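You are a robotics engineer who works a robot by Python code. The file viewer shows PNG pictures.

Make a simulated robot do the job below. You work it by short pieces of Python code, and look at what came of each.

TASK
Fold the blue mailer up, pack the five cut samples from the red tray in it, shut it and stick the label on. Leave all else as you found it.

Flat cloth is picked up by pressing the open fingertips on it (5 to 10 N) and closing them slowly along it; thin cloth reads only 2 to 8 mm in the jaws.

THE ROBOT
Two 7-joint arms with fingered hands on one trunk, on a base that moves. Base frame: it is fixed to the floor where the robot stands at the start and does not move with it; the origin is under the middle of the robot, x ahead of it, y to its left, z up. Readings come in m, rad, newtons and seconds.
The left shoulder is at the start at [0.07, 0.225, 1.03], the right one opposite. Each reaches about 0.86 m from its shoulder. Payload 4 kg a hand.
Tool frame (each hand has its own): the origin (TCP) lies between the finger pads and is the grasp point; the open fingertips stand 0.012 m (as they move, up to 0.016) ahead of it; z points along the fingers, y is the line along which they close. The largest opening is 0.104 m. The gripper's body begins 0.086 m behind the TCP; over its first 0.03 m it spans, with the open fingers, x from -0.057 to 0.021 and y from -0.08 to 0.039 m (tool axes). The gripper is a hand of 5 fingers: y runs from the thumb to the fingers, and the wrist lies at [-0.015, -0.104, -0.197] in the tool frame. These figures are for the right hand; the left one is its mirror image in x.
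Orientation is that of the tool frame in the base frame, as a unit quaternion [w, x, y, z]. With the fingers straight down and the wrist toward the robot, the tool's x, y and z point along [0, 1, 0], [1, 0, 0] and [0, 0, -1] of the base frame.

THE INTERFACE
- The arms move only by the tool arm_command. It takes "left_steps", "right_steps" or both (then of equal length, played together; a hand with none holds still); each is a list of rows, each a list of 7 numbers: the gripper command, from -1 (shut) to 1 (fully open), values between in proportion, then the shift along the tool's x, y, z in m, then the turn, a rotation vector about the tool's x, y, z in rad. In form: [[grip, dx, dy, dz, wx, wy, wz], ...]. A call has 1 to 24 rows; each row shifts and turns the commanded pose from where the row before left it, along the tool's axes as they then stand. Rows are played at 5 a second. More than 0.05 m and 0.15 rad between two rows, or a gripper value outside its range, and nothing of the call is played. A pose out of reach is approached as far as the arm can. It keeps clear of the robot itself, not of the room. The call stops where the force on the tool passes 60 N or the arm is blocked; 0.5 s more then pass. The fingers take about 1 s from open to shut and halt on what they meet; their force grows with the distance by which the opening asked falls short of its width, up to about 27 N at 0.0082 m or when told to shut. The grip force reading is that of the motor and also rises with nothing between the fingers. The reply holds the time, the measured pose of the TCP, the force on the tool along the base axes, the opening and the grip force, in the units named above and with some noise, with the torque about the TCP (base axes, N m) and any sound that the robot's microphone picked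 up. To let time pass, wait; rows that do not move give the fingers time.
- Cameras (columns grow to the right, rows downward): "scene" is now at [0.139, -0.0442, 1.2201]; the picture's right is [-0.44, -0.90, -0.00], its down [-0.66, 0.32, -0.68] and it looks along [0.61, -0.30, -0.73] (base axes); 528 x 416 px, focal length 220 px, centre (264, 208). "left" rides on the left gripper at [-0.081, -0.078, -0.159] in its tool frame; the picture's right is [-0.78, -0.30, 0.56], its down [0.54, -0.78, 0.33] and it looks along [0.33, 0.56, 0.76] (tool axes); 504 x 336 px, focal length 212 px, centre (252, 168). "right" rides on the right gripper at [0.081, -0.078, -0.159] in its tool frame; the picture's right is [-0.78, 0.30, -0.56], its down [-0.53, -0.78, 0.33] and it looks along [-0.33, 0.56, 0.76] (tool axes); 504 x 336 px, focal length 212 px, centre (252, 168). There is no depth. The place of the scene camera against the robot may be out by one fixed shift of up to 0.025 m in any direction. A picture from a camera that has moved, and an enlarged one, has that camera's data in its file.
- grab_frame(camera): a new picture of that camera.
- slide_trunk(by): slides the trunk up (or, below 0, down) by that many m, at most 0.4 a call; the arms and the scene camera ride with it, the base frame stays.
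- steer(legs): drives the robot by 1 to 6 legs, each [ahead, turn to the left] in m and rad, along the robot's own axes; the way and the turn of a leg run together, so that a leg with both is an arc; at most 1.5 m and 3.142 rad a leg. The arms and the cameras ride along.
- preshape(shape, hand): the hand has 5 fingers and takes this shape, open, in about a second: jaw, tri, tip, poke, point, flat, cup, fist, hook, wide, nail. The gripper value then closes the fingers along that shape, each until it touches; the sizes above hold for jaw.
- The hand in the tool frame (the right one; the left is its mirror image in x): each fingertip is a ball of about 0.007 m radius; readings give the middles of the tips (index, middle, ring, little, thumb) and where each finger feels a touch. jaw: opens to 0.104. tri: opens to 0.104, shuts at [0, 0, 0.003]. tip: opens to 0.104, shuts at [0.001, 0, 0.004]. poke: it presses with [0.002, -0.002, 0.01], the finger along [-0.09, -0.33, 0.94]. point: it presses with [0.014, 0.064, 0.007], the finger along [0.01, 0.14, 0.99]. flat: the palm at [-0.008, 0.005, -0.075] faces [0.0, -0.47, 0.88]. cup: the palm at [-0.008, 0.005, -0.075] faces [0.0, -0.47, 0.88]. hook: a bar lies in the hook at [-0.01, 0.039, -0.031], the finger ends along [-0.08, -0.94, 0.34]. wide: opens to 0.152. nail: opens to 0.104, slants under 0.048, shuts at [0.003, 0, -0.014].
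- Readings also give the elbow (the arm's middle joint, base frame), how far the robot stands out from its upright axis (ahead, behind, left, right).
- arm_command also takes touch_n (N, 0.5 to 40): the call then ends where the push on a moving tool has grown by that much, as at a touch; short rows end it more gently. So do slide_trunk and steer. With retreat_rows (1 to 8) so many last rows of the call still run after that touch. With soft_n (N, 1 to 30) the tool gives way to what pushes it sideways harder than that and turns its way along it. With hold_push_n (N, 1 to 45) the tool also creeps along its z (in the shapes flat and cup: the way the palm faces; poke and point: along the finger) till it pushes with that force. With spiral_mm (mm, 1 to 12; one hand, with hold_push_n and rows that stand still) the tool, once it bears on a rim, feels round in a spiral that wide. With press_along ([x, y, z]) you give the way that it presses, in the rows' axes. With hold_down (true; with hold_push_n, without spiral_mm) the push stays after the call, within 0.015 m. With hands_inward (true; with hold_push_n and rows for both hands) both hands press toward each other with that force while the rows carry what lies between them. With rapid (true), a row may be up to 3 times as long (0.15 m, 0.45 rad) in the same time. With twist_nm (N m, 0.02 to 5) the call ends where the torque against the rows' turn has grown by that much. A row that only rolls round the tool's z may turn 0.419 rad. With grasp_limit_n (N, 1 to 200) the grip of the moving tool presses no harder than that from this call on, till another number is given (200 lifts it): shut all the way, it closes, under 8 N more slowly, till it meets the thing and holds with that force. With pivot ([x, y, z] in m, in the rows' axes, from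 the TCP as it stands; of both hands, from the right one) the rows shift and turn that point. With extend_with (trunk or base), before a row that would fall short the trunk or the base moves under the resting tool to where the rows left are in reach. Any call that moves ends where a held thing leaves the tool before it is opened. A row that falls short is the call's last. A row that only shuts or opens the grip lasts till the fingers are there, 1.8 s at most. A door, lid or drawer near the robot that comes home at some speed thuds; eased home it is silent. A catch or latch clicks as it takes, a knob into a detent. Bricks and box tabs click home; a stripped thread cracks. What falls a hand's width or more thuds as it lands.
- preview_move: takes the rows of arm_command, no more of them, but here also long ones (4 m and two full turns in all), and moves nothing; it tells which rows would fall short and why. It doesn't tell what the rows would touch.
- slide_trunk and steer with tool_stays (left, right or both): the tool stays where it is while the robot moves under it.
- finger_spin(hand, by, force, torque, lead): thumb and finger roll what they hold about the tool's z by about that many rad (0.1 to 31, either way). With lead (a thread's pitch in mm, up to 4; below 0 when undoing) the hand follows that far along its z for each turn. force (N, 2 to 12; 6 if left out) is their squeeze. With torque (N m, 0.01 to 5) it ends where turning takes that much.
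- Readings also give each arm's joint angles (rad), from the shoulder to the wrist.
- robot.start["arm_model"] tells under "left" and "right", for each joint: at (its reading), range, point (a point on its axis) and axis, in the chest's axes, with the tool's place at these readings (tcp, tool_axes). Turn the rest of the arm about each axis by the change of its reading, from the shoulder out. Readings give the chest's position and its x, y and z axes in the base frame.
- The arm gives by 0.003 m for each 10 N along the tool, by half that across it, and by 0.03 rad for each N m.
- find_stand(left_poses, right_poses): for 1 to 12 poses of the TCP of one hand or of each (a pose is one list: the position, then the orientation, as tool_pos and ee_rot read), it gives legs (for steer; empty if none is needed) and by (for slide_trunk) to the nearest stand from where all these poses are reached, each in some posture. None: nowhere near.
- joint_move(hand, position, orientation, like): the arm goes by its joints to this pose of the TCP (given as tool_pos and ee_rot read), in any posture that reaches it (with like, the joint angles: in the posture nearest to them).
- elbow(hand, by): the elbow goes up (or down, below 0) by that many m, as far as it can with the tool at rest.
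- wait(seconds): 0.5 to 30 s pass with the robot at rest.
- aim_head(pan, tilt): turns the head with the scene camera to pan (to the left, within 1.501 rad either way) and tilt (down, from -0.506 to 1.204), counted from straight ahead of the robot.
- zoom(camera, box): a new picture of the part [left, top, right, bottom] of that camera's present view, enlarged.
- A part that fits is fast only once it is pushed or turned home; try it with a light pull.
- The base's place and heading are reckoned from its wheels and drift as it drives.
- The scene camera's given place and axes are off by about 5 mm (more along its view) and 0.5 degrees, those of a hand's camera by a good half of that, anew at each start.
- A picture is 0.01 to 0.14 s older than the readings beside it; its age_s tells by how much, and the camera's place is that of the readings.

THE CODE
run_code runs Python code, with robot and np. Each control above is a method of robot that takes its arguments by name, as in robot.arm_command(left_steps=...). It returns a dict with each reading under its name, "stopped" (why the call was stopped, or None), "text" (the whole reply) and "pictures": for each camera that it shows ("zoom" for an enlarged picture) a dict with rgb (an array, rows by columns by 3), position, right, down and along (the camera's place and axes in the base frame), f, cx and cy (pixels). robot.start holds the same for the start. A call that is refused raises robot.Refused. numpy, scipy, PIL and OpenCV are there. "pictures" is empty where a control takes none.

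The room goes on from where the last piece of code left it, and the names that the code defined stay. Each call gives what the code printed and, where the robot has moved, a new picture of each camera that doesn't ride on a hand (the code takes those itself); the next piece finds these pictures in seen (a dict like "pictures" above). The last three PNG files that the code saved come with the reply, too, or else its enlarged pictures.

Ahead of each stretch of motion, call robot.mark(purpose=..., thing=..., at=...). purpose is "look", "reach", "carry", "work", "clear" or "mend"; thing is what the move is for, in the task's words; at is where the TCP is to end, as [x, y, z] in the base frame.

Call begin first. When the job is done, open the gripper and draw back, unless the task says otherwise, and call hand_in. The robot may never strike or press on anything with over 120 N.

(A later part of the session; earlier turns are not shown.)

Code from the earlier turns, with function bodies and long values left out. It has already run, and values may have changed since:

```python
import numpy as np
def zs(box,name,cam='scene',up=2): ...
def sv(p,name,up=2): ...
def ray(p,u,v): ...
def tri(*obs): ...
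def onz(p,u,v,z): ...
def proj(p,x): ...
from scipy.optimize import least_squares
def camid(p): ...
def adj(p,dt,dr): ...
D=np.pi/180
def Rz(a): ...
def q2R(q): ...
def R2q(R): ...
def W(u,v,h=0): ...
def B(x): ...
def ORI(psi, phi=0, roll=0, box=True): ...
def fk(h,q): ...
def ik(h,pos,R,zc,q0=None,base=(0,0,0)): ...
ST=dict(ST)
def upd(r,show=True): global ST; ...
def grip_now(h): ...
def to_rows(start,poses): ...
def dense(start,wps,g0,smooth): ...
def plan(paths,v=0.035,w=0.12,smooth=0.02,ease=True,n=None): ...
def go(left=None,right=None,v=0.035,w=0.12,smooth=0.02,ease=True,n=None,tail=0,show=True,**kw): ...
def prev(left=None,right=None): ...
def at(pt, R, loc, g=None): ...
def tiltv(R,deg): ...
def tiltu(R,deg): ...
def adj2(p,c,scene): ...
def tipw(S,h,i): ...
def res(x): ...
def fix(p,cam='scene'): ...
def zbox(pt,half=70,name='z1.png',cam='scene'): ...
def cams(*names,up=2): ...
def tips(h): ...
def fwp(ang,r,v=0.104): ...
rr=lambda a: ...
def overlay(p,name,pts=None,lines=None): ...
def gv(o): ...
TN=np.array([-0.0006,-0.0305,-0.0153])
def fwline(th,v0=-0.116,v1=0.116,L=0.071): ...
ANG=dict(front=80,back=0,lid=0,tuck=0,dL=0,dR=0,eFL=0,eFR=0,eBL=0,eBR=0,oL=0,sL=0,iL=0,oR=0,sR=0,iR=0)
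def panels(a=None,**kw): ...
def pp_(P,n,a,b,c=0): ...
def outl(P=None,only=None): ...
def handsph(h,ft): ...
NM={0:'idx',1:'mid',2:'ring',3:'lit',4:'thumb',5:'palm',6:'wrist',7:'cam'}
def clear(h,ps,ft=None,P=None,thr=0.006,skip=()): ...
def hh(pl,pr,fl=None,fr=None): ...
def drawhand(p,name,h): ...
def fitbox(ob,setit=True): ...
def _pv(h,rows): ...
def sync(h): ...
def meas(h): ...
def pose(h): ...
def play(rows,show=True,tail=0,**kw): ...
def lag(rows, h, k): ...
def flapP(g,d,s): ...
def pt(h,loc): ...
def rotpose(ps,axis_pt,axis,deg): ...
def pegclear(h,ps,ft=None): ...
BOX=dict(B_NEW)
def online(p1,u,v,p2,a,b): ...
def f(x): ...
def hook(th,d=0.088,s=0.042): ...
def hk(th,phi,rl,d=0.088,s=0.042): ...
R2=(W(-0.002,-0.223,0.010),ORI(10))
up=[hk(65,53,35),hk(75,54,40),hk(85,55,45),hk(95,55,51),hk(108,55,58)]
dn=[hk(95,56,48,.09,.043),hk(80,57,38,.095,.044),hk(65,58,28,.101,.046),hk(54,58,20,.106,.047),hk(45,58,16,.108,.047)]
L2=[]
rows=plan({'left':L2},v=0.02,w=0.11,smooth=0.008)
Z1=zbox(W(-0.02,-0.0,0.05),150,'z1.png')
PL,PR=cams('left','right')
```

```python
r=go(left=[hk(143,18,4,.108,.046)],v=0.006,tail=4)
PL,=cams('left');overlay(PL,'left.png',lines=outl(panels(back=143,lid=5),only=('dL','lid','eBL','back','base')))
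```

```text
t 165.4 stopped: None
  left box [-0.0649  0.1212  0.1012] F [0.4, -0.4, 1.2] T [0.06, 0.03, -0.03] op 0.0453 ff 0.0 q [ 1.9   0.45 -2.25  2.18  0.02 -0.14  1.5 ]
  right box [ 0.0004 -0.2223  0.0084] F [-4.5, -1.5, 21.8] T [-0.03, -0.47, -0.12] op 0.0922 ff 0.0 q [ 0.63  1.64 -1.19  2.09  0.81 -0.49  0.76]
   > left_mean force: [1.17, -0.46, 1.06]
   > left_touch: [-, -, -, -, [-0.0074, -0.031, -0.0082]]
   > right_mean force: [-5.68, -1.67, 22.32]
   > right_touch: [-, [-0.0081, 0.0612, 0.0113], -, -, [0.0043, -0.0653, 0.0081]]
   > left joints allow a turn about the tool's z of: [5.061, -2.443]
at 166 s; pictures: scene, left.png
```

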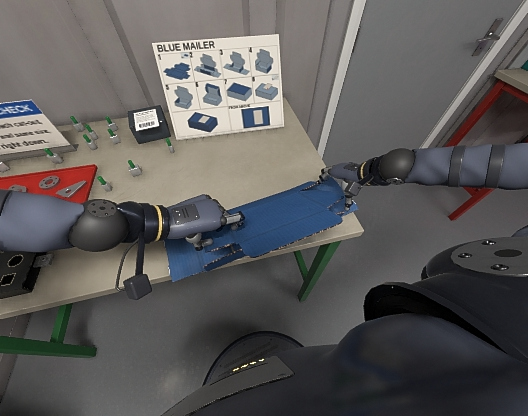

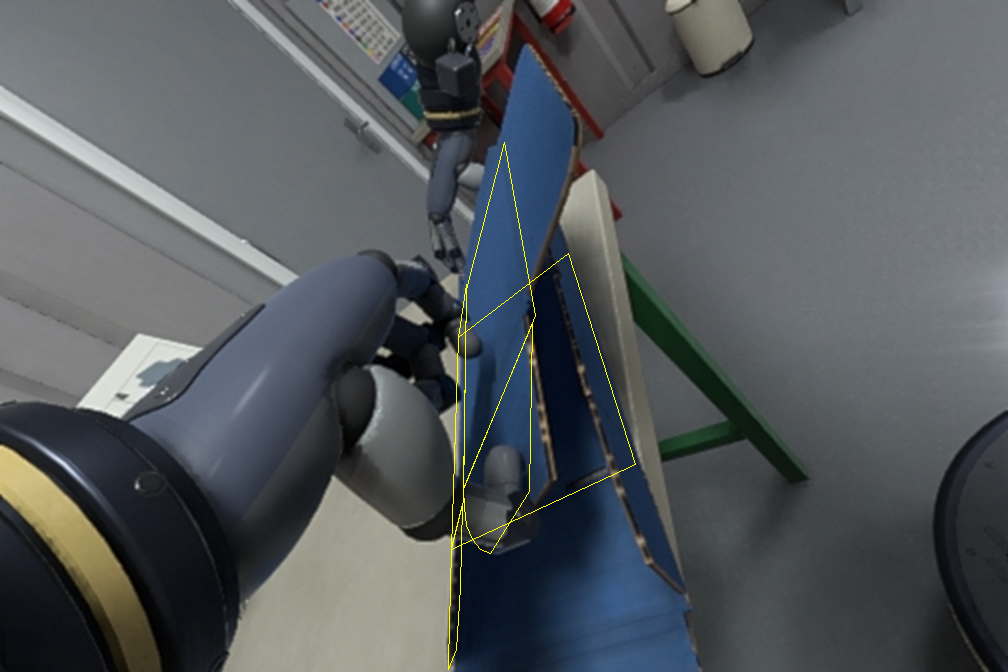

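```python
def hk2(th,psi,phi,d=0.105,s=0.046):
    X,P=hook(th,d,s);return at(X,ORI(psi,phi),TN),P
back=[]
for th,psi in((132,-84),(118,-82),(104,-79),(90,-76),(78,-74),(66,-74)):
    ps,P=hk2(th,psi,20);back.append(ps);print(th,clear('left',ps,P=P,thr=0.004))
prev(left=back)
robot.mark(purpose='clear',thing='blue mailer back wall',at=list(back[-1][0]))
r=go(left=back,v=0.024,smooth=0.008,tail=1)
PL,PR=cams('left','right')
Z1=zbox(W(0.02,-0.0,0.08),150,'z1.png');overlay(Z1,'z1.png',lines=outl(panels(back=75)))
overlay(PR,'right.png',lines=outl(panels(back=75),only=('dR','lid','eBR','back','base')))
S_=handsph('left',ST['left_fingertips']);print(S_[[4,8,12,17,21,25,30,34,38,56,60,64]].round(3))
```

```text
132 dL/thumb:-2 dL/thumbT:0
118 dL/thumb:-3 dL/thumbT:0
104 dL/thumb:-4 dL/thumbT:0
90 dL/thumb:-4 dL/thumbT:0
78 dL/thumb:-5 dL/thumbT:0 tuck/idx:-6
66 lid/idx:-1 dL/thumb:-4 dL/thumbT:0 tuck/idx:-8 tuck/mid:0
every row is in reach
left fingertips at the last pose, as now bent (base frame): [[0.593, -0.089, 1.047], [0.591, -0.044, 1.066], [0.606, -0.034, 1.073], [0.617, -0.029, 1.078], [0.579, -0.033, 1.027]]
t 171.2 stopped: None
  left box [0.1578 0.1217 0.1599] F [0.0, 0.6, 0.0] T [-0.02, 0.03, -0.02] op 0.0457 ff 0.1 q [ 1.93  0.28 -2.28  1.43  0.2   0.36  1.64]
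  right box [ 0.0004 -0.2225  0.0086] F [-4.4, -1.2, 21.8] T [-0.01, -0.52, 0.04] op 0.0925 ff 0.1 q [ 0.63  1.64 -1.18  2.09  0.81 -0.49  0.75]
   > right_touch: [-, [-0.0084, 0.0618, 0.011], -, -, [0.0037, -0.0637, 0.0078]]
   > left joints allow a turn about the tool's z of: [1.396, -3.316]
[[-6.0e-03  5.6e-02 -4.5e-02  8.0e-03  0.0e+00]
 [-3.0e-03  4.6e-02 -2.2e-02  8.0e-03  1.0e-01]
 [-1.0e-03  3.0e-02 -1.5e-02  7.0e-03  3.0e-01]
 [ 9.0e-03  3.8e-02 -3.6e-02  8.0e-03  1.0e+00]
 [ 9.0e-03  7.0e-03 -3.2e-02  8.0e-03  1.1e+00]
 [ 8.0e-03 -4.0e-03 -4.8e-02  7.0e-03  1.3e+00]
 [ 2.6e-02  3.1e-02 -4.1e-02  8.0e-03  2.0e+00]
 [ 2.5e-02  2.0e-03 -4.0e-02  8.0e-03  2.1e+00]
 [ 2.5e-02 -7.0e-03 -5.6e-02  7.0e-03  2.3e+00]
 [-1.0e-03 -5.1e-02 -5.7e-02  1.1e-02  4.0e+00]
 [-1.0e-03 -5.2e-02 -2.1e-02  9.0e-03  4.1e+00]
 [-1.0e-03 -3.1e-02 -1.5e-02  7.0e-03  4.3e+00]]
at 174 s; pictures: scene, left.png, z1.png, right.png
```

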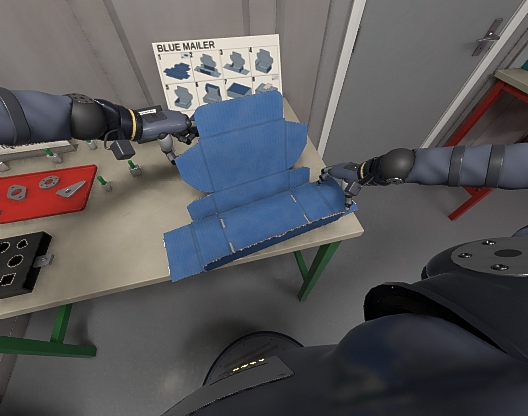

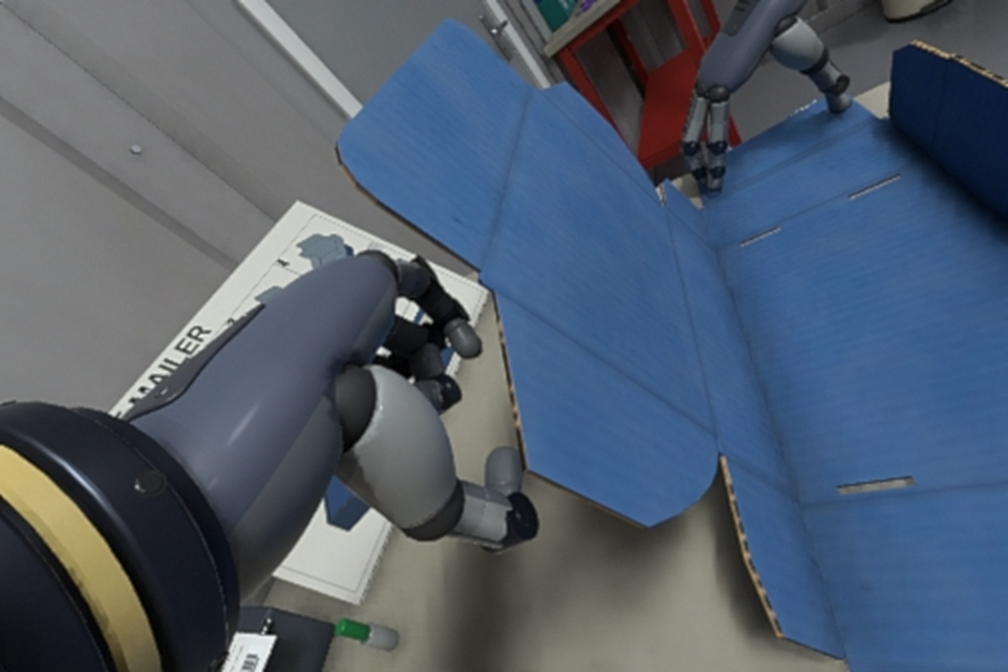

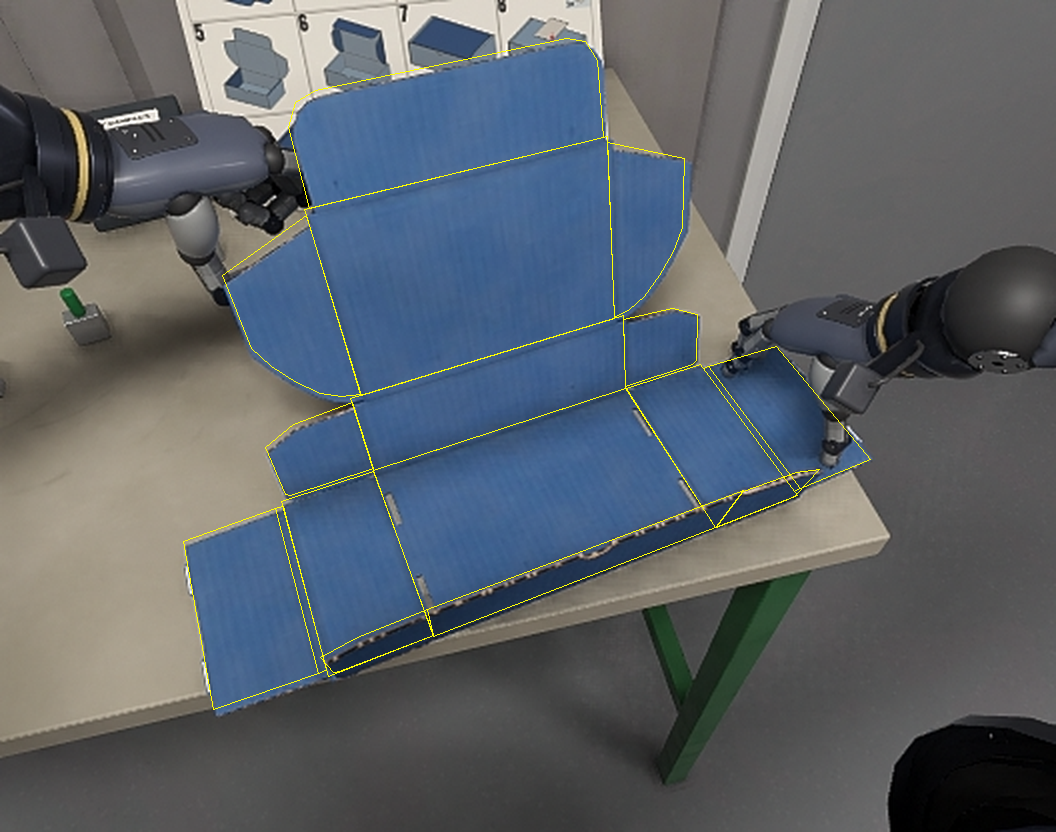

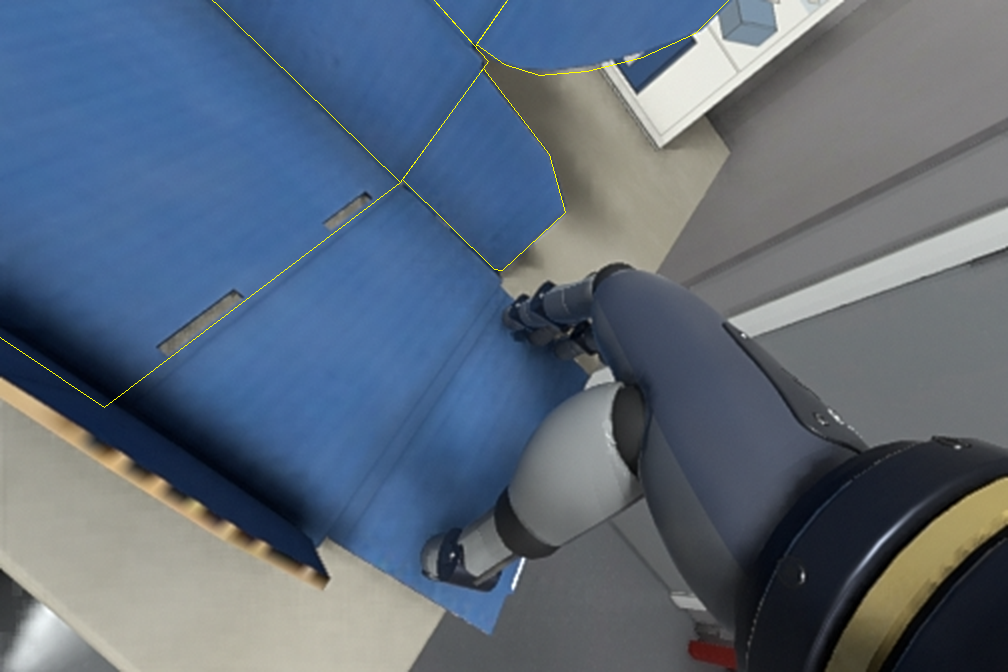

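```python
fitbox([(Z1,186,545,(0.071,0.2692)),(Z1,219,714,(-0.0704,0.2692)),(Z1,374,472,(0.0785,0.1162)),(Z1,394,509,(0.0405,0.1122)),(PR,402,181,(0.0783,-0.116)),(PR,491,634,(-0.0704,-0.2691)),(PR,201,323,(-0.0407,-0.1118)),(PL,876,485,(0.0405,0.1122))])
ANG.update(back=75,lid=2,front=80)
def mir(h,ft):return (np.array(ft)*([-1,1,1] if h=='right' else [1,1,1])).tolist()
def nailft(o):return [[0.0,o/2+0.007,0.002],[0.0092,-0.0037,-0.044],[0.025,-0.007,-0.054],[0.0363,-0.008,-0.06],[0,-o/2-0.007,0.002]]
def gap(h,ps,ft,P,ignore=()):
    S=handsph(h,ft);X=(ps[0]+S[:,:3]@ps[1].T-BOX['o'])@Rz(BOX['a']);best=(X[:,2]+0.003-S[:,3]);nm=np.array(['table']*len(S),dtype=object)
    for n,(o,e,t,nn,poly) in P.items():
        pl=np.array(poly);d=X-o;q=np.c_[d@e,d@t];z=np.maximum(abs(d@nn+0.0015)-0.0015,0)
        a=pl;b=np.roll(pl,-1,0);ab=b-a;qa=q[:,None]-a[None];tt=np.clip((qa*ab).sum(2)/(ab*ab).sum(1),0,1)
        de=np.linalg.norm(qa-tt[...,None]*ab,axis=2).min(1);cr=ab[:,0]*qa[...,1]-ab[:,1]*qa[...,0];ins=(cr>=0).all(1)|(cr<=0).all(1)
        g=np.hypot(np.where(ins,0,de),z)-S[:,3]
        for (pn,fid) in ignore:
            if pn==n:g=np.where((S[:,4]>=fid+0.15)&(S[:,4]<fid+0.5),g+0.02,g)
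        nm[g<best]=n;best=np.minimum(best,g)
    i=best.argmin();return best[i],f'{nm[i]}/{NM[int(S[i,4])]}'
def earP(k,ea,s=0.056,r=0.038,**kw):
    wall='back' if k[1]=='B' else 'front';w=min(91,ANG[wall]+(16 if wall=='back' else 13)*np.cos(ea*D)*r/0.038)
    P=panels(**{wall:w,k:ea},**kw);return pp_(P,k,s,r,-0.0105),P
import itertools
for k,kw,r_ in(('eBL',{},0.038),('eFL',{'eBL':80},0.042)):
  for o in(0.1,0.06):
    ft=nailft(o);print(k,o)
    for ea in(0,30,60,90,115,140):
        X,P=earP(k,ea,r=r_,**kw);res_=[]
        for psi,phi,tv in itertools.product((-110,-90,-70,-50,-30),(-10,5,15,25),(-10,0,15)):
            g,n=gap('left',at(X,tiltv(ORI(psi,phi),tv),ft[0]),ft,P,ignore=[(k,0)]);res_.append((round(g*1000),psi,phi,tv,n))
        res_.sort(reverse=True);print('  ',ea,B(X).round(3),[x[:4] for x in res_[:7]],res_[0][4])
```

```text
shift mm [-1.3 -1.3] turn 0.57 res [-0.5 -0.4 -1.5 -0.1  0.7  0.6 -0.7 -1.6 -0.7  1.2  0.4  0.1  1.5 -0.3
  1.4 -0.4]
[ 0.42522031 -0.18518193  0.86335028] -0.7473116234437789
eBL 0.1
   0 [0.088 0.172 0.038] [(2, -70, -10, -10), (2, -110, 5, -10), (1, -50, -10, -10), (1, -90, 15, -10), (1, -90, 5, -10), (1, -90, -10, -10), (1, -110, -10, -10)] eBL/idx
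   30 [0.06  0.17  0.038] [(3, -90, 15, -10), (3, -110, 15, 0), (3, -110, 5, -10), (2, -90, 5, -10), (1, -30, -10, -10), (1, -70, 15, -10), (1, -70, 5, -10)] eBL/idx
   60 [0.04  0.153 0.043] [(5, -90, 15, -10), (5, -110, 15, 0), (3, -70, 15, -10), (3, -90, 15, 0), (3, -110, 15, 15), (2, -90, 5, -10), (2, -110, 25, 15)] eBL/idx
   90 [0.034 0.126 0.051] [(9, -110, 25, 15), (6, -90, 15, 15), (6, -90, 15, 0), (6, -90, 15, -10), (6, -110, 15, 15), (5, -50, 25, -10), (5, -70, 15, 15)] eBL/idx
   115 [0.041 0.102 0.056] [(12, -110, 25, 15), (10, -70, 15, 15), (10, -90, 15, 15), (10, -110, 15, 15), (9, -50, 25, -10), (9, -70, 15, 0), (9, -90, 15, 0)] eBL/idx
   140 [0.057 0.08  0.054] [(14, -90, 15, 15), (13, -110, 15, 15), (12, -30, 25, -10), (12, -50, 15, 0), (12, -50, 5, 15), (12, -70, 15, 0), (12, -70, 5, 15)] eBL/idx
eBL 0.06
   0 [0.088 0.172 0.038] [(4, -30, 15, -10), (4, -70, -10, -10), (3, -50, 15, -10), (3, -50, 5, -10), (3, -70, 5, -10), (2, -50, -10, -10), (2, -70, 15, -10)] dL/palm
   30 [0.06  0.17  0.038] [(3, -30, 5, -10), (1, -30, 15, -10), (1, -50, 5, -10), (0, -50, 25, -10), (0, -50, 15, -10), (0, -70, 25, -10), (0, -90, 25, -10)] eBL/idx
   60 [0.04  0.153 0.043] [(0, -110, 25, -10), (-1, -70, 25, -10), (-1, -90, 25, -10), (-2, -50, 25, -10), (-2, -110, 25, 0), (-3, -30, 25, -10), (-3, -30, 15, -10)] eBL/idx
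   90 [0.034 0.126 0.051] [(0, -90, 25, 15), (0, -90, 25, 0), (0, -90, 25, -10), (0, -110, 25, 15), (0, -110, 25, 0), (-1, -70, 25, 15), (-1, -70, 25, 0)] eBL/idx
   115 [0.041 0.102 0.056] [(5, -90, 25, 15), (5, -110, 25, 15), (4, -70, 25, 15), (3, -30, 25, 15), (3, -50, 25, 15), (3, -90, 25, 0), (3, -110, 15, 15)] eBL/idx
   140 [0.057 0.08  0.054] [(10, -90, 25, 15), (10, -110, 25, 15), (9, -70, 25, 15), (9, -110, 15, 15), (8, -90, 15, 15), (7, -70, 25, 0), (7, -70, 15, 15)] eBL/idx
eFL 0.1
   0 [-0.088  0.172  0.042] [(8, -50, 5, 15), (8, -70, 5, 15), (7, -30, 15, 0), (7, -90, 5, 15), (7, -90, -10, 15), (7, -110, -10, 15), (6, -30, 25, -10)] eFL/idx
   30 [-0.059  0.17   0.042] [(9, -90, 15, 15), (8, -50, 5, 15), (8, -70, 5, 15), (7, -50, 15, 0), (7, -90, 5, 15), (7, -110, 15, 15), (6, -30, 25, -10)] eFL/idx
   60 [-0.037  0.153  0.044] [(8, -90, 15, 15), (7, -110, 15, 15), (6, -70, 15, 0), (6, -90, 15, 0), (6, -90, 5, 15), (5, -30, 25, -10), (5, -50, 15, 0)] eFL/idx
   90 [-0.03   0.126  0.051] [(7, -110, 25, 15), (6, -90, 15, 15), (6, -90, 15, 0), (6, -90, 15, -10), (6, -110, 15, 15), (6, -110, 15, 0), (6, -110, 15, -10)] iL/thumb
   115 [-0.037  0.102  0.056] [(9, -110, 25, 15), (8, -70, 25, -10), (8, -90, 15, -10), (8, -110, 15, 0), (8, -110, 15, -10), (7, -90, 15, 0), (6, -70, 15, -10)] eFL/idx
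   140 [-0.052  0.08   0.055] [(9, -90, 15, -10), (9, -110, 15, 0), (9, -110, 5, -10), (8, -70, 25, -10), (8, -90, 5, -10), (8, -110, 25, 15), (8, -110, 15, -10)] eFL/idx
eFL 0.06
   0 [-0.088  0.172  0.042] [(9, -110, -10, 15), (8, -110, 5, 15), (7, -90, 25, 15), (7, -90, 15, 15), (7, -110, 25, 15), (7, -110, 15, 15), (6, -90, 5, 15)] eFL/idx
   30 [-0.059  0.17   0.042] [(6, -110, 25, 15), (5, -110, 15, 15), (4, -90, 25, 15), (4, -90, 15, 15), (4, -110, 5, 15), (3, -70, 15, 15), (3, -110, -10, 15)] eFL/idx
   60 [-0.037  0.153  0.044] [(3, -110, 25, 15), (2, -90, 25, 15), (1, -70, 25, 15), (1, -110, 25, 0), (1, -110, 15, 15), (0, -90, 25, 0), (0, -90, 15, 15)] eFL/idx
   90 [-0.03   0.126  0.051] [(0, -90, 25, 15), (0, -90, 25, 0), (0, -90, 25, -10), (0, -110, 25, 15), (0, -110, 25, 0), (0, -110, 25, -10), (-1, -70, 25, 15)] eFL/idx
   115 [-0.037  0.102  0.056] [(2, -70, 25, -10), (2, -90, 25, -10), (2, -110, 25, 0), (1, -30, 25, -10), (1, -30, 15, -10), (1, -50, 25, -10), (1, -90, 25, 0)] eFL/idx
   140 [-0.052  0.08   0.055] [(6, -30, 15, -10), (6, -30, -10, -10), (6, -110, 25, -10), (5, -30, 25, -10), (5, -50, 25, -10), (5, -50, 15, -10), (5, -70, 25, -10)] eFL/idx
at 174 s; pictures: none, as the robot has not moved
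```

```python
IX=np.array([0.0,0.058,0.0012]);FTO=nailft(0.102)
def sg(h):return 1 if h=='left' else -1
def OH(h,psi,phi,tv=0):return tiltv(ORI(sg(h)*psi,phi),tv)   # psi given for the left hand
def ear_path(h,k,angs,r=0.039,**kw):
    out=[]
    for ea in angs:
        X,P=earP(k,min(ea,140),r=r,**kw)
        if ea>140:X=X+Rz(BOX['a'])@P[k][3]*0.056*(ea-140)*D
        tv=np.interp(ea,[0,50,90,140],[-11,-8,3,12] if k[1]=='B' else [13,10,2,-8]);phi=np.interp(ea,[0,60,90,140],[11,13,16,17])
        out.append((at(X,OH(h,-90,phi,tv),IX,1.0),P,ea))
    return out
RB_=(W(-0.005,-0.048,0.0095),tiltv(ORI(90),8))
eb=ear_path('left','eBL',(0,20,40,60,80,100,120,140,150))
ef=ear_path('left','eFL',(0,20,40,60,80,100,120,140,150),eBL=80)
for k,E in(('eBL',eb),('eFL',ef)):
    for ps,P,ea in E:print(k,ea,B(ps[0]+ps[1]@IX).round(3),[round(x*1000) if not isinstance(x,str) else x for x in gap('left',ps,FTO,P,[(k,0)])],hh(ps,RB_,FTO),clear('right',RB_,P=P,skip=('base',),thr=0.004))
appr=[at(W(0.165,0.215,0.15),ORI(-78,18),TN,0.2),at(W(0.135,0.215,0.075),OH('left',-88,12,-10),IX,1),at(W(0.112,0.19,0.04),OH('left',-90,11,-11),IX,1),at(W(0.104,0.172,0.037),OH('left',-90,11,-11),IX,1)]
for ps in appr:print(gap('left',ps,FTO,panels()),pegclear('left',ps,FTO))
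prev(left=appr+[e[0] for e in eb]+[e[0] for e in ef[::2]])
```

```text
eBL 0 [0.088 0.172 0.039] [1, 'eBL/idx'] hands 157 idx/lit table/idx:2 table/mid:3
eBL 20 [0.069 0.172 0.039] [3, 'eBL/idx'] hands 152 idx/lit table/idx:2 table/mid:3
eBL 40 [0.052 0.166 0.04 ] [4, 'eBL/idx'] hands 142 idx/mid table/idx:2 table/mid:3
eBL 60 [0.04  0.153 0.044] [4, 'eBL/idx'] hands 127 idx/mid table/idx:2 table/mid:3
eBL 80 [0.034 0.136 0.049] [6, 'eBL/idx'] hands 110 idx/mid table/idx:2 table/mid:3
eBL 100 [0.036 0.117 0.055] [8, 'eBL/idx'] hands 92 idx/mid table/idx:2 table/mid:3
eBL 120 [0.044 0.097 0.057] [11, 'eBL/idx'] hands 77 idx/lit table/idx:2 table/mid:3
eBL 140 [0.057 0.08  0.055] [13, 'eBL/idx'] hands 63 idx/lit table/idx:2 table/mid:3
eBL 150 [0.064 0.074 0.051] [4, 'eBL/idx'] hands 58 idx/lit table/idx:2 table/mid:3
eFL 0 [-0.088  0.172  0.039] [6, 'eFL/idx'] hands 165 idx/mid table/idx:2 table/mid:3
eFL 20 [-0.068  0.172  0.039] [7, 'eFL/idx'] hands 156 idx/mid table/idx:2 table/mid:3
eFL 40 [-0.05   0.166  0.039] [8, 'eFL/idx'] hands 143 idx/mid table/idx:2 table/mid:3
eFL 60 [-0.037  0.153  0.041] [7, 'eFL/idx'] hands 127 idx/mid table/idx:2 table/mid:3
eFL 80 [-0.031  0.136  0.046] [7, 'eFL/idx'] hands 109 idx/mid table/idx:2 table/mid:3
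eFL 100 [-0.031  0.117  0.05 ] [7, 'eFL/idx'] hands 91 idx/mid table/idx:2 table/mid:3
eFL 120 [-0.038  0.097  0.053] [8, 'eFL/idx'] hands 75 idx/mid table/idx:2 table/mid:3
eFL 140 [-0.05   0.08   0.052] [9, 'eFL/idx'] hands 66 idx/mid table/idx:2 table/mid:3
eFL 150 [-0.057  0.074  0.049] [-1, 'eFL/idx'] hands 66 idx/mid table/idx:2 table/mid:3
(np.float64(0.03647078741153999), 'dL/idx') 187
(np.float64(0.04664112504402184), 'eBL/idx') 150
(np.float64(0.011115708195672421), 'eBL/idx') 147
(np.float64(0.001282545645622319), 'eBL/idx') 155
every row is in reach
left fingertips at the last pose, as now bent (base frame): [[0.369, -0.08, 0.919], [0.381, -0.038, 0.939], [0.399, -0.032, 0.944], [0.412, -0.03, 0.947], [0.367, -0.021, 0.901]]
at 176 s; pictures: scene
```

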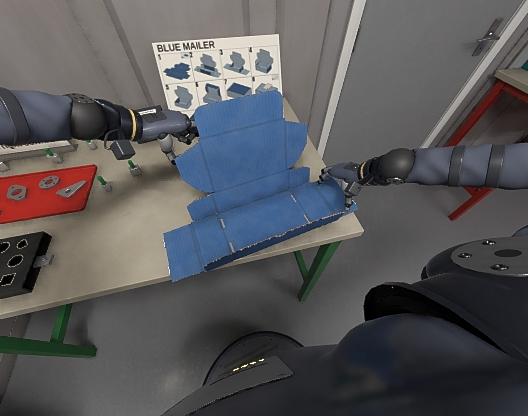

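```python
robot.mark(purpose='reach',thing='blue mailer back left ear',at=list(appr[-1][0]))
Rp=[(W(-0.002,-0.215,0.04),ORI(14),1),(W(-0.005,-0.06,0.04),tiltv(ORI(86),8),1),(W(-0.005,-0.048,0.022),RB_[1],1)]
r=go(left=appr[:3],right=Rp,smooth=0.012,show=False)
r=go(left=appr[3:],right=[(W(-0.005,-0.048,-0.002),RB_[1],1)],v=0.008)
robot.mark(purpose='work',thing='blue mailer back left ear',at=list(eb[-1][0][0]))
r=go(left=[e[0] for e in eb],v=0.014,smooth=0.005,tail=3)
tips('left')
P=eb[-1][1]
PL,PR=cams('left','right');overlay(PL,'left.png',lines=outl(P,only=('eBL','back','base')))
Z1=zbox(W(0.04,0.08,0.04),70,'z1.png');overlay(Z1,'z1.png',lines=outl(P,only=('eBL','back','base')))
```

```text
t 182.8 stopped: None
  left box [0.1022 0.229  0.0275] F [-0.2, 0.3, -0.6] T [0.01, -0.02, 0.01] op 0.0981 ff 0.1 q [ 1.66  0.43 -2.26  1.3  -0.18  0.78  1.65]
  right box [-0.0041 -0.0482  0.0088] F [-3.2, -3.7, 21.0] T [0.76, -0.1, 0.11] op 0.1032 ff 0.1 q [ 0.8   1.23 -1.14  1.98  1.74 -0.88 -1.11]
   > right_touch: [[0.0061, 0.0573, 0.0098], [-0.0068, 0.0608, 0.0117], -, -, [0.0011, -0.0612, 0.0065]]
   > left joints allow a turn about the tool's z of: [5.236, -0.698]
   > right joints allow a turn about the tool's z of: [2.443, -3.142]
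t 186.5 stopped: None
  left box [0.0677 0.1289 0.0364] F [-0.5, 0.0, 0.0] T [-0.02, 0.0, 0.0] op 0.0971 ff 0.0 q [ 1.66  0.41 -2.17  1.7  -0.3   0.15  1.52]
  right box [-0.0049 -0.0491  0.0089] F [-0.9, -4.6, 21.9] T [0.47, -0.11, 0.09] op 0.0937 ff 0.0 q [ 0.8   1.23 -1.14  1.99  1.74 -0.89 -1.1 ]
   > left_mean force: [-0.52, 0.16, 0.53]
   > left_touch: [[0.0042, 0.0588, 0.0096], -, -, -, -]
   > right_mean force: [-2.14, -5.29, 21.66]
   > right_touch: [-, [-0.007, 0.0617, 0.0115], -, -, [0.003, -0.0652, 0.0071]]
   > left joints allow a turn about the tool's z of: [4.887, -3.142]
left tips [[0.0659, 0.0771, 0.047], [0.0667, 0.1463, 0.0819], [0.0814, 0.1519, 0.0917], [0.0915, 0.1544, 0.0987], [0.0717, 0.186, 0.0169]]
at 190 s; pictures: scene, right.png, left.png, z1.png
```

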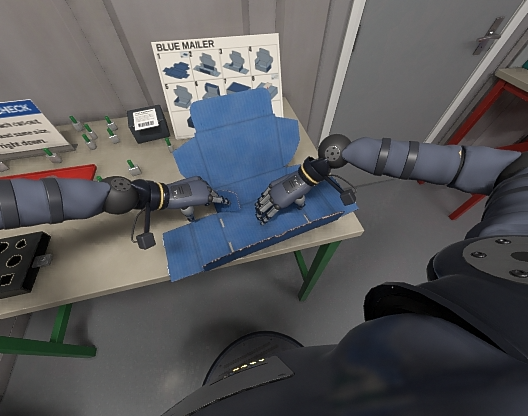

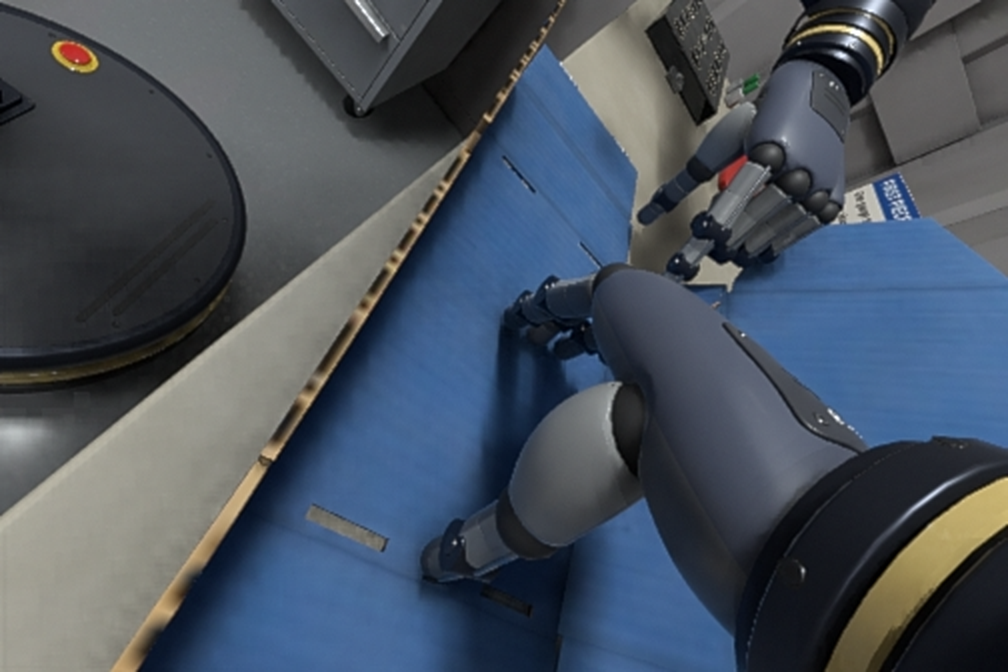

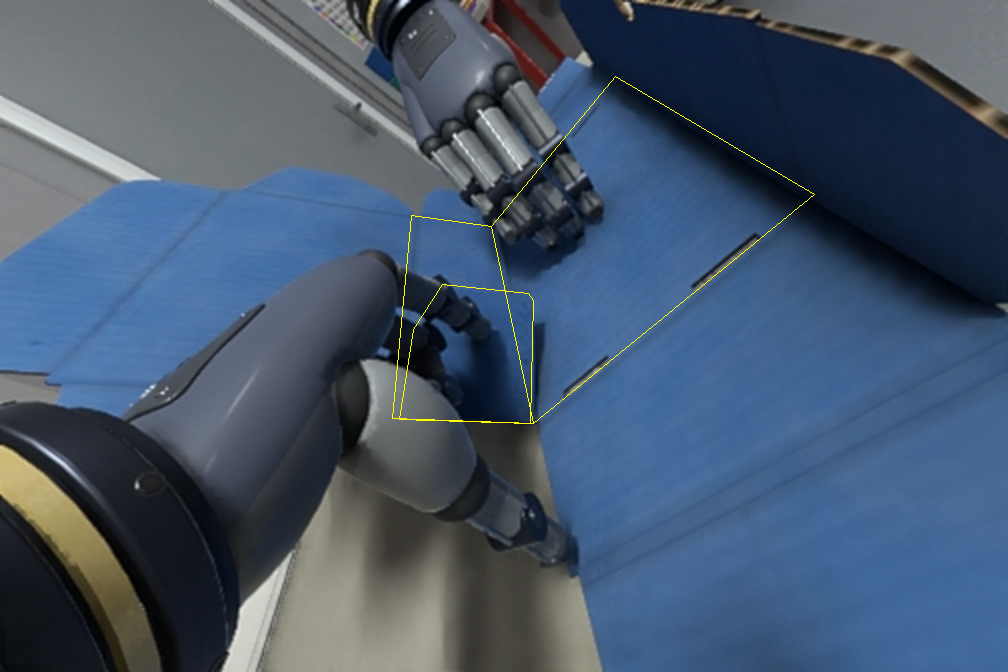

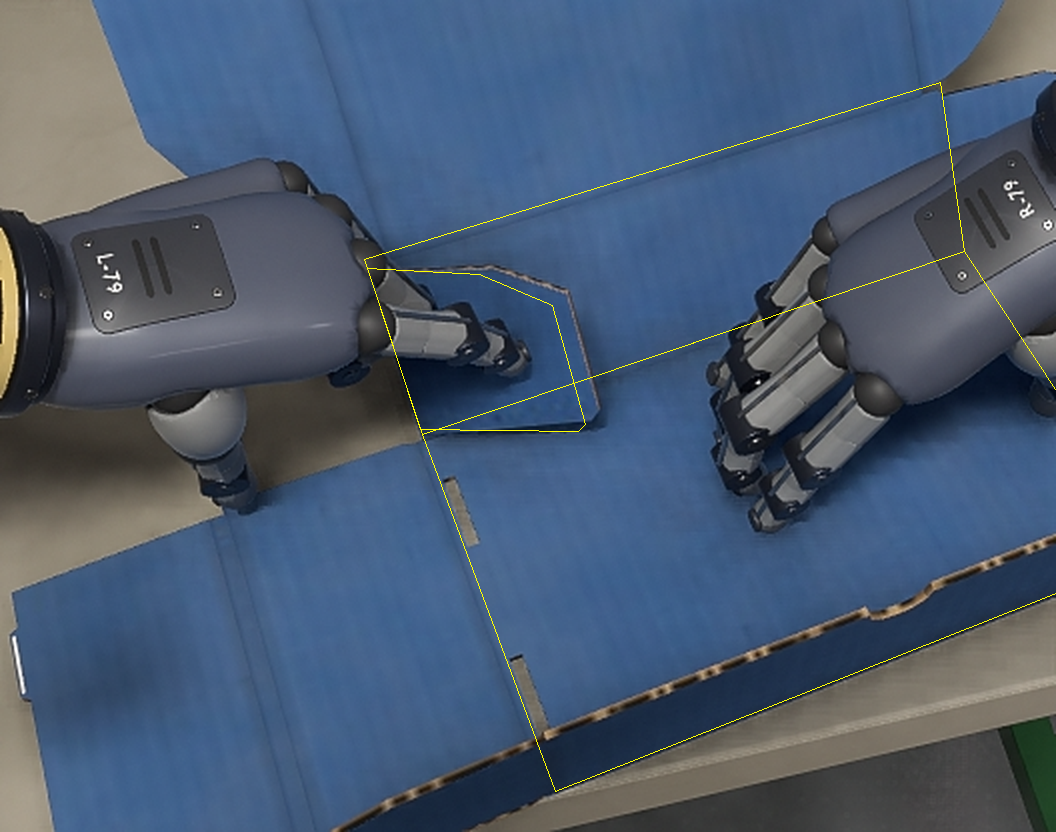

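```python
def fitang(ob,keys,x0=None,setit=False,box=False):
    # ob: (pic,u,v,panel,a,b[,c])
    o0,a0=BOX['o'].copy(),BOX['a']
    def f(x):
        if box:BOX['o']=o0+[x[-3]/1000,x[-2]/1000,0];BOX['a']=a0+x[-1]*D
        P=panels(**dict(zip(keys,x)));r=[]
        for o in ob:
            X=pp_(P,*o[3:]);r+=list((proj(o[0],X)-[o[1]/2,o[2]/2])*np.linalg.norm(X-o[0]['position'])/o[0]['f']*1000)
        return r
    s=least_squares(f,list(x0 or [ANG[k] for k in keys])+([0,0,0] if box else []),diff_step=None,x_scale=1.0);f(s.x)
    print(dict(zip(keys,s.x.round(1))),('box',s.x[-3:].round(2)) if box else '','res',np.round(s.fun,1))
    if setit:ANG.update(dict(zip(keys,s.x)))
    elif box:BOX['o'],BOX['a']=o0,a0
fitang([(Z1,569,290,'eBL',0.0715,0.0535,-0.0015),(Z1,493,265,'eBL',0.046,0.0665,-0.0015),(Z1,600,413,'eBL',0.0715,0.005,-0.0015),(Z1,922,97,'lid',0,-0.108),(Z1,461,511,'base',0.0405,0.1122),(Z1,13,592,'iL',0.0712,0.0707),(PR,347,528,'base',-0.0407,-0.1118),(PL,726,261,'base',-0.0407,0.112)],['back','eBL'],[65,145],box=True)
```

```text
{'back': np.float64(62.8), 'eBL': np.float64(153.4)} ('box', array([-2.23,  0.78, -0.33])) res [-0.4  0.6 -0.8  0.9 -0.4 -1.7  1.4 -1.7 -0.1  0.4 -0.3  0.  -0.5 -0.3
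 -0.1 -0.5]
at 190 s; pictures: none, as the robot has not moved
```

```python
fitbox([(Z1,461,511,(0.0405,0.1122)),(Z1,13,592,(0.071,0.2692)),(PR,347,528,(-0.0407,-0.1118)),(PL,726,261,(-0.0407,0.112)),(PL,586,376,(0.0405,0.112))])
eb=ear_path('left','eBL',(130,110,90,70))
ef=ear_path('left','eFL',(0,20,40,60,80,100,120,140,150),eBL=88)
tr=[at(W(0.02,0.165,0.045),OH('left',-90,13,0),IX,1),at(W(-0.05,0.205,0.045),OH('left',-90,12,8),IX,1),at(W(-0.108,0.205,0.042),OH('left',-90,11,13),IX,1),at(W(-0.104,0.172,0.038),OH('left',-90,11,13),IX,1)]
for a,b in zip(tr[:-1],tr[1:]):
    print([round(gap('left',(a[0]+f_*(b[0]-a[0]),b[1]),FTO,panels(eBL=88))[0]*1000) for f_ in np.linspace(0,1,6)])
robot.mark(purpose='reach',thing='blue mailer front left ear',at=list(tr[-1][0]))
r=go(left=[e[0] for e in eb]+tr,v=0.022,smooth=0.008)
PL,PR=cams('left','right');P=panels(eBL=90);overlay(PL,'left.png',lines=outl(P,only=('eBL','back','base','eFL')))
Z1=zbox(W(0.02,0.08,0.04),70,'z1.png');overlay(Z1,'z1.png',lines=outl(P,only=('eBL','back','base','eFL')))
```

```text
shift mm [-2.   0.8] turn -0.25 res [-0.2  0.3 -0.4 -0.1 -0.1 -0.  -0.2 -0.4 -0.6 -0.2]
[ 0.42325301 -0.18441038  0.86335028] -0.9926371789618987
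[14, 15, 16, 16, 16, 16]
[18, 17, 14, 10, 12, 16]
[16, 14, 11, 10, 9, 9]
t 194.1 stopped: None
  left box [-0.102   0.2296  0.028 ] F [-0.6, -0.1, 0.1] T [0.02, 0.0, -0.02] op 0.0991 ff 0.0 q [ 1.78  0.72 -2.46  2.36 -0.03 -0.28  1.04]
  right box [-0.0025 -0.0496  0.0092] F [-2.1, -3.9, 22.1] T [0.42, -0.06, 0.13] op 0.0912 ff 0.0 q [ 0.8   1.23 -1.14  1.98  1.73 -0.88 -1.1 ]
   > right_touch: [-, [-0.0065, 0.0617, 0.0112], -, -, [0.0039, -0.0649, 0.0068]]
   > left joints allow a turn about the tool's z of: [2.618, -0.698]
at 197 s; pictures: scene, right.png, left.png, z1.png
```

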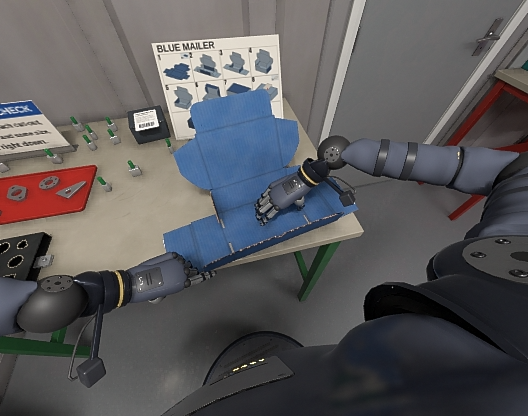

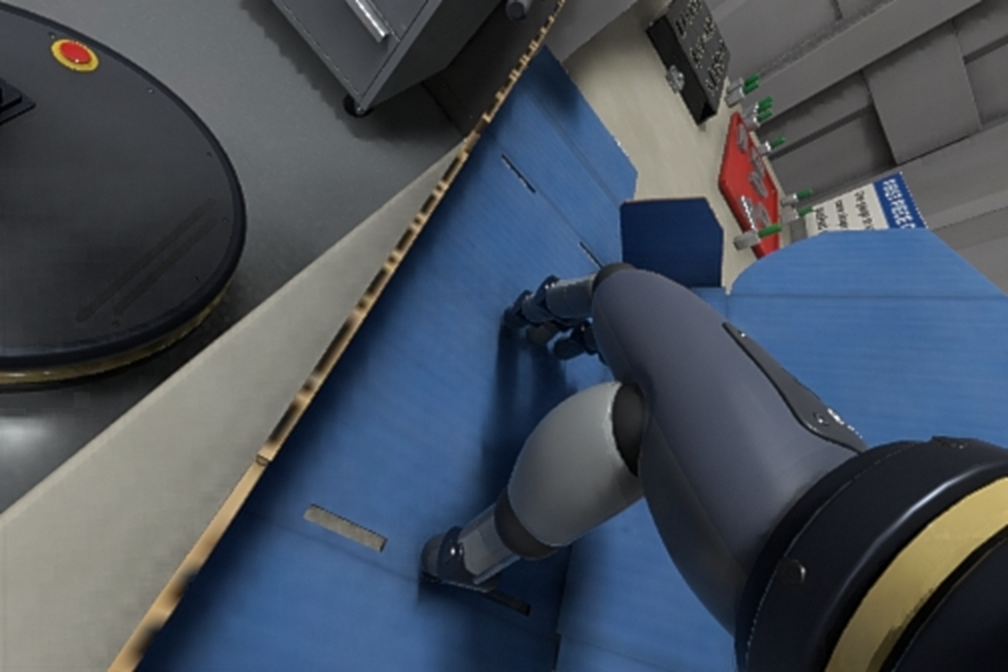

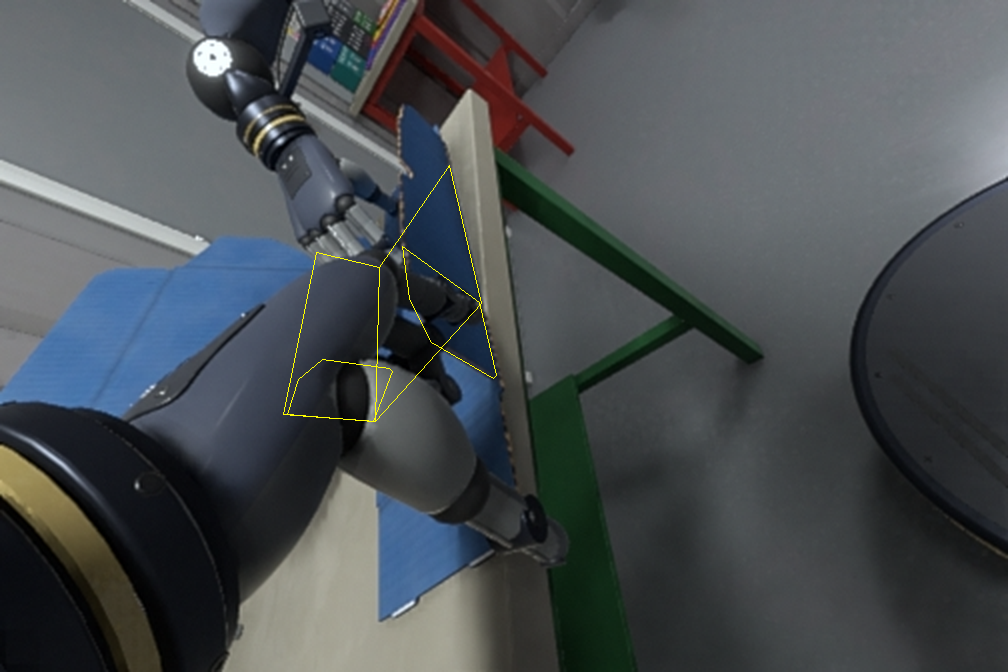

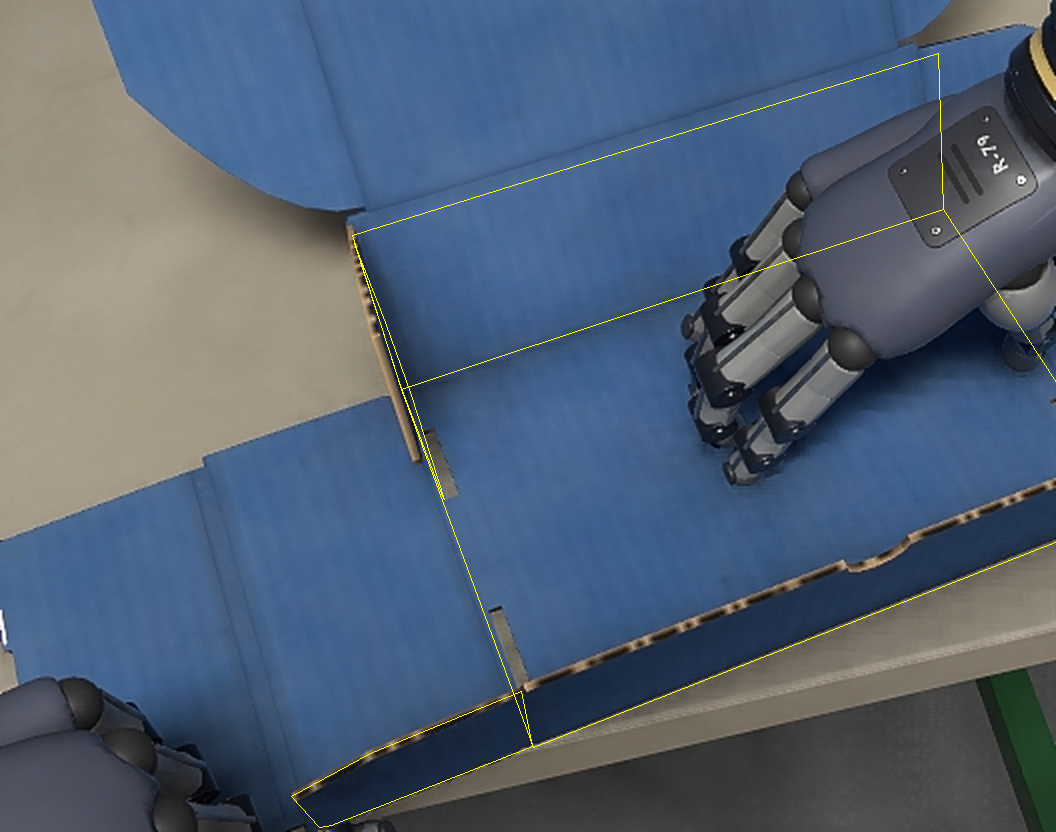

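```python
fitang([(Z1,417,461,'eBL',0.0715,0.0535,-0.0015),(Z1,376,336,'eBL',0.046,0.0665,-0.0015),(Z1,900,45,'lid',0,-0.108),(Z1,365,207,'lid',0,0.108),(PR,706,198,'eBL',0.0715,0.0535),(PR,722,234,'eBL',0.046,0.0665),(PR,622,205,'eBL',0.0715,0.005),(Z1,126,94,'dL',0.0625,0.063),(Z1,525,688,'front',0.071,0.116,-0.0015)],['back','eBL','lid','front'],[70,88,0,80],setit=True)
robot.mark(purpose='work',thing='blue mailer front left ear',at=list(ef[-1][0][0]))
r=go(left=[e[0] for e in ef],v=0.014,smooth=0.005,tail=3)
tips('left')
P=ef[-1][1]
PL,PR=cams('left','right');overlay(PR,'right.png',lines=outl(P,only=('eFL','front','base')))
Z1=zbox(W(-0.02,0.08,0.04),70,'z1.png');overlay(Z1,'z1.png',lines=outl(P,only=('eFL','front','base')))
```

```text
{'back': np.float64(69.1), 'eBL': np.float64(89.1), 'lid': np.float64(-17.5), 'front': np.float64(81.5)}  res [ -7.4 -30.   -1.6 -11.4   4.3   2.8   1.9   4.2 -14.6  -3.7  -7.3  -7.5
 -11.3   2.    2.3   1.3  -1.3   0.5]
t 201.2 stopped: None
  left box [-0.0589  0.13    0.0339] F [-1.0, 0.4, 0.5] T [0.0, 0.01, 0.04] op 0.1032 ff 0.0 q [ 1.73  0.41 -2.31  1.95  0.25  0.14  1.27]
  right box [-0.0023 -0.0493  0.0091] F [-1.4, -3.3, 21.5] T [0.33, -0.09, 0.17] op 0.0912 ff 0.0 q [ 0.8   1.23 -1.14  1.98  1.73 -0.88 -1.1 ]
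   > left_mean force: [0.72, 0.18, 0.16]
   > left_touch: [[-0.0035, 0.0656, 0.0064], -, -, -, -]
   > right_mean force: [-1.05, -3.5, 21.58]
   > right_touch: [-, [-0.0073, 0.0623, 0.0108], -, -, [0.005, -0.0648, 0.0062]]
   > left joints allow a turn about the tool's z of: [5.061, -2.793]
left tips [[-0.0575, 0.0719, 0.0486], [-0.0445, 0.1474, 0.0771], [-0.0273, 0.153, 0.0813], [-0.0154, 0.1555, 0.0844], [-0.0618, 0.1872, 0.0143]]
at 205 s; pictures: scene, left.png, right.png, z1.png
```

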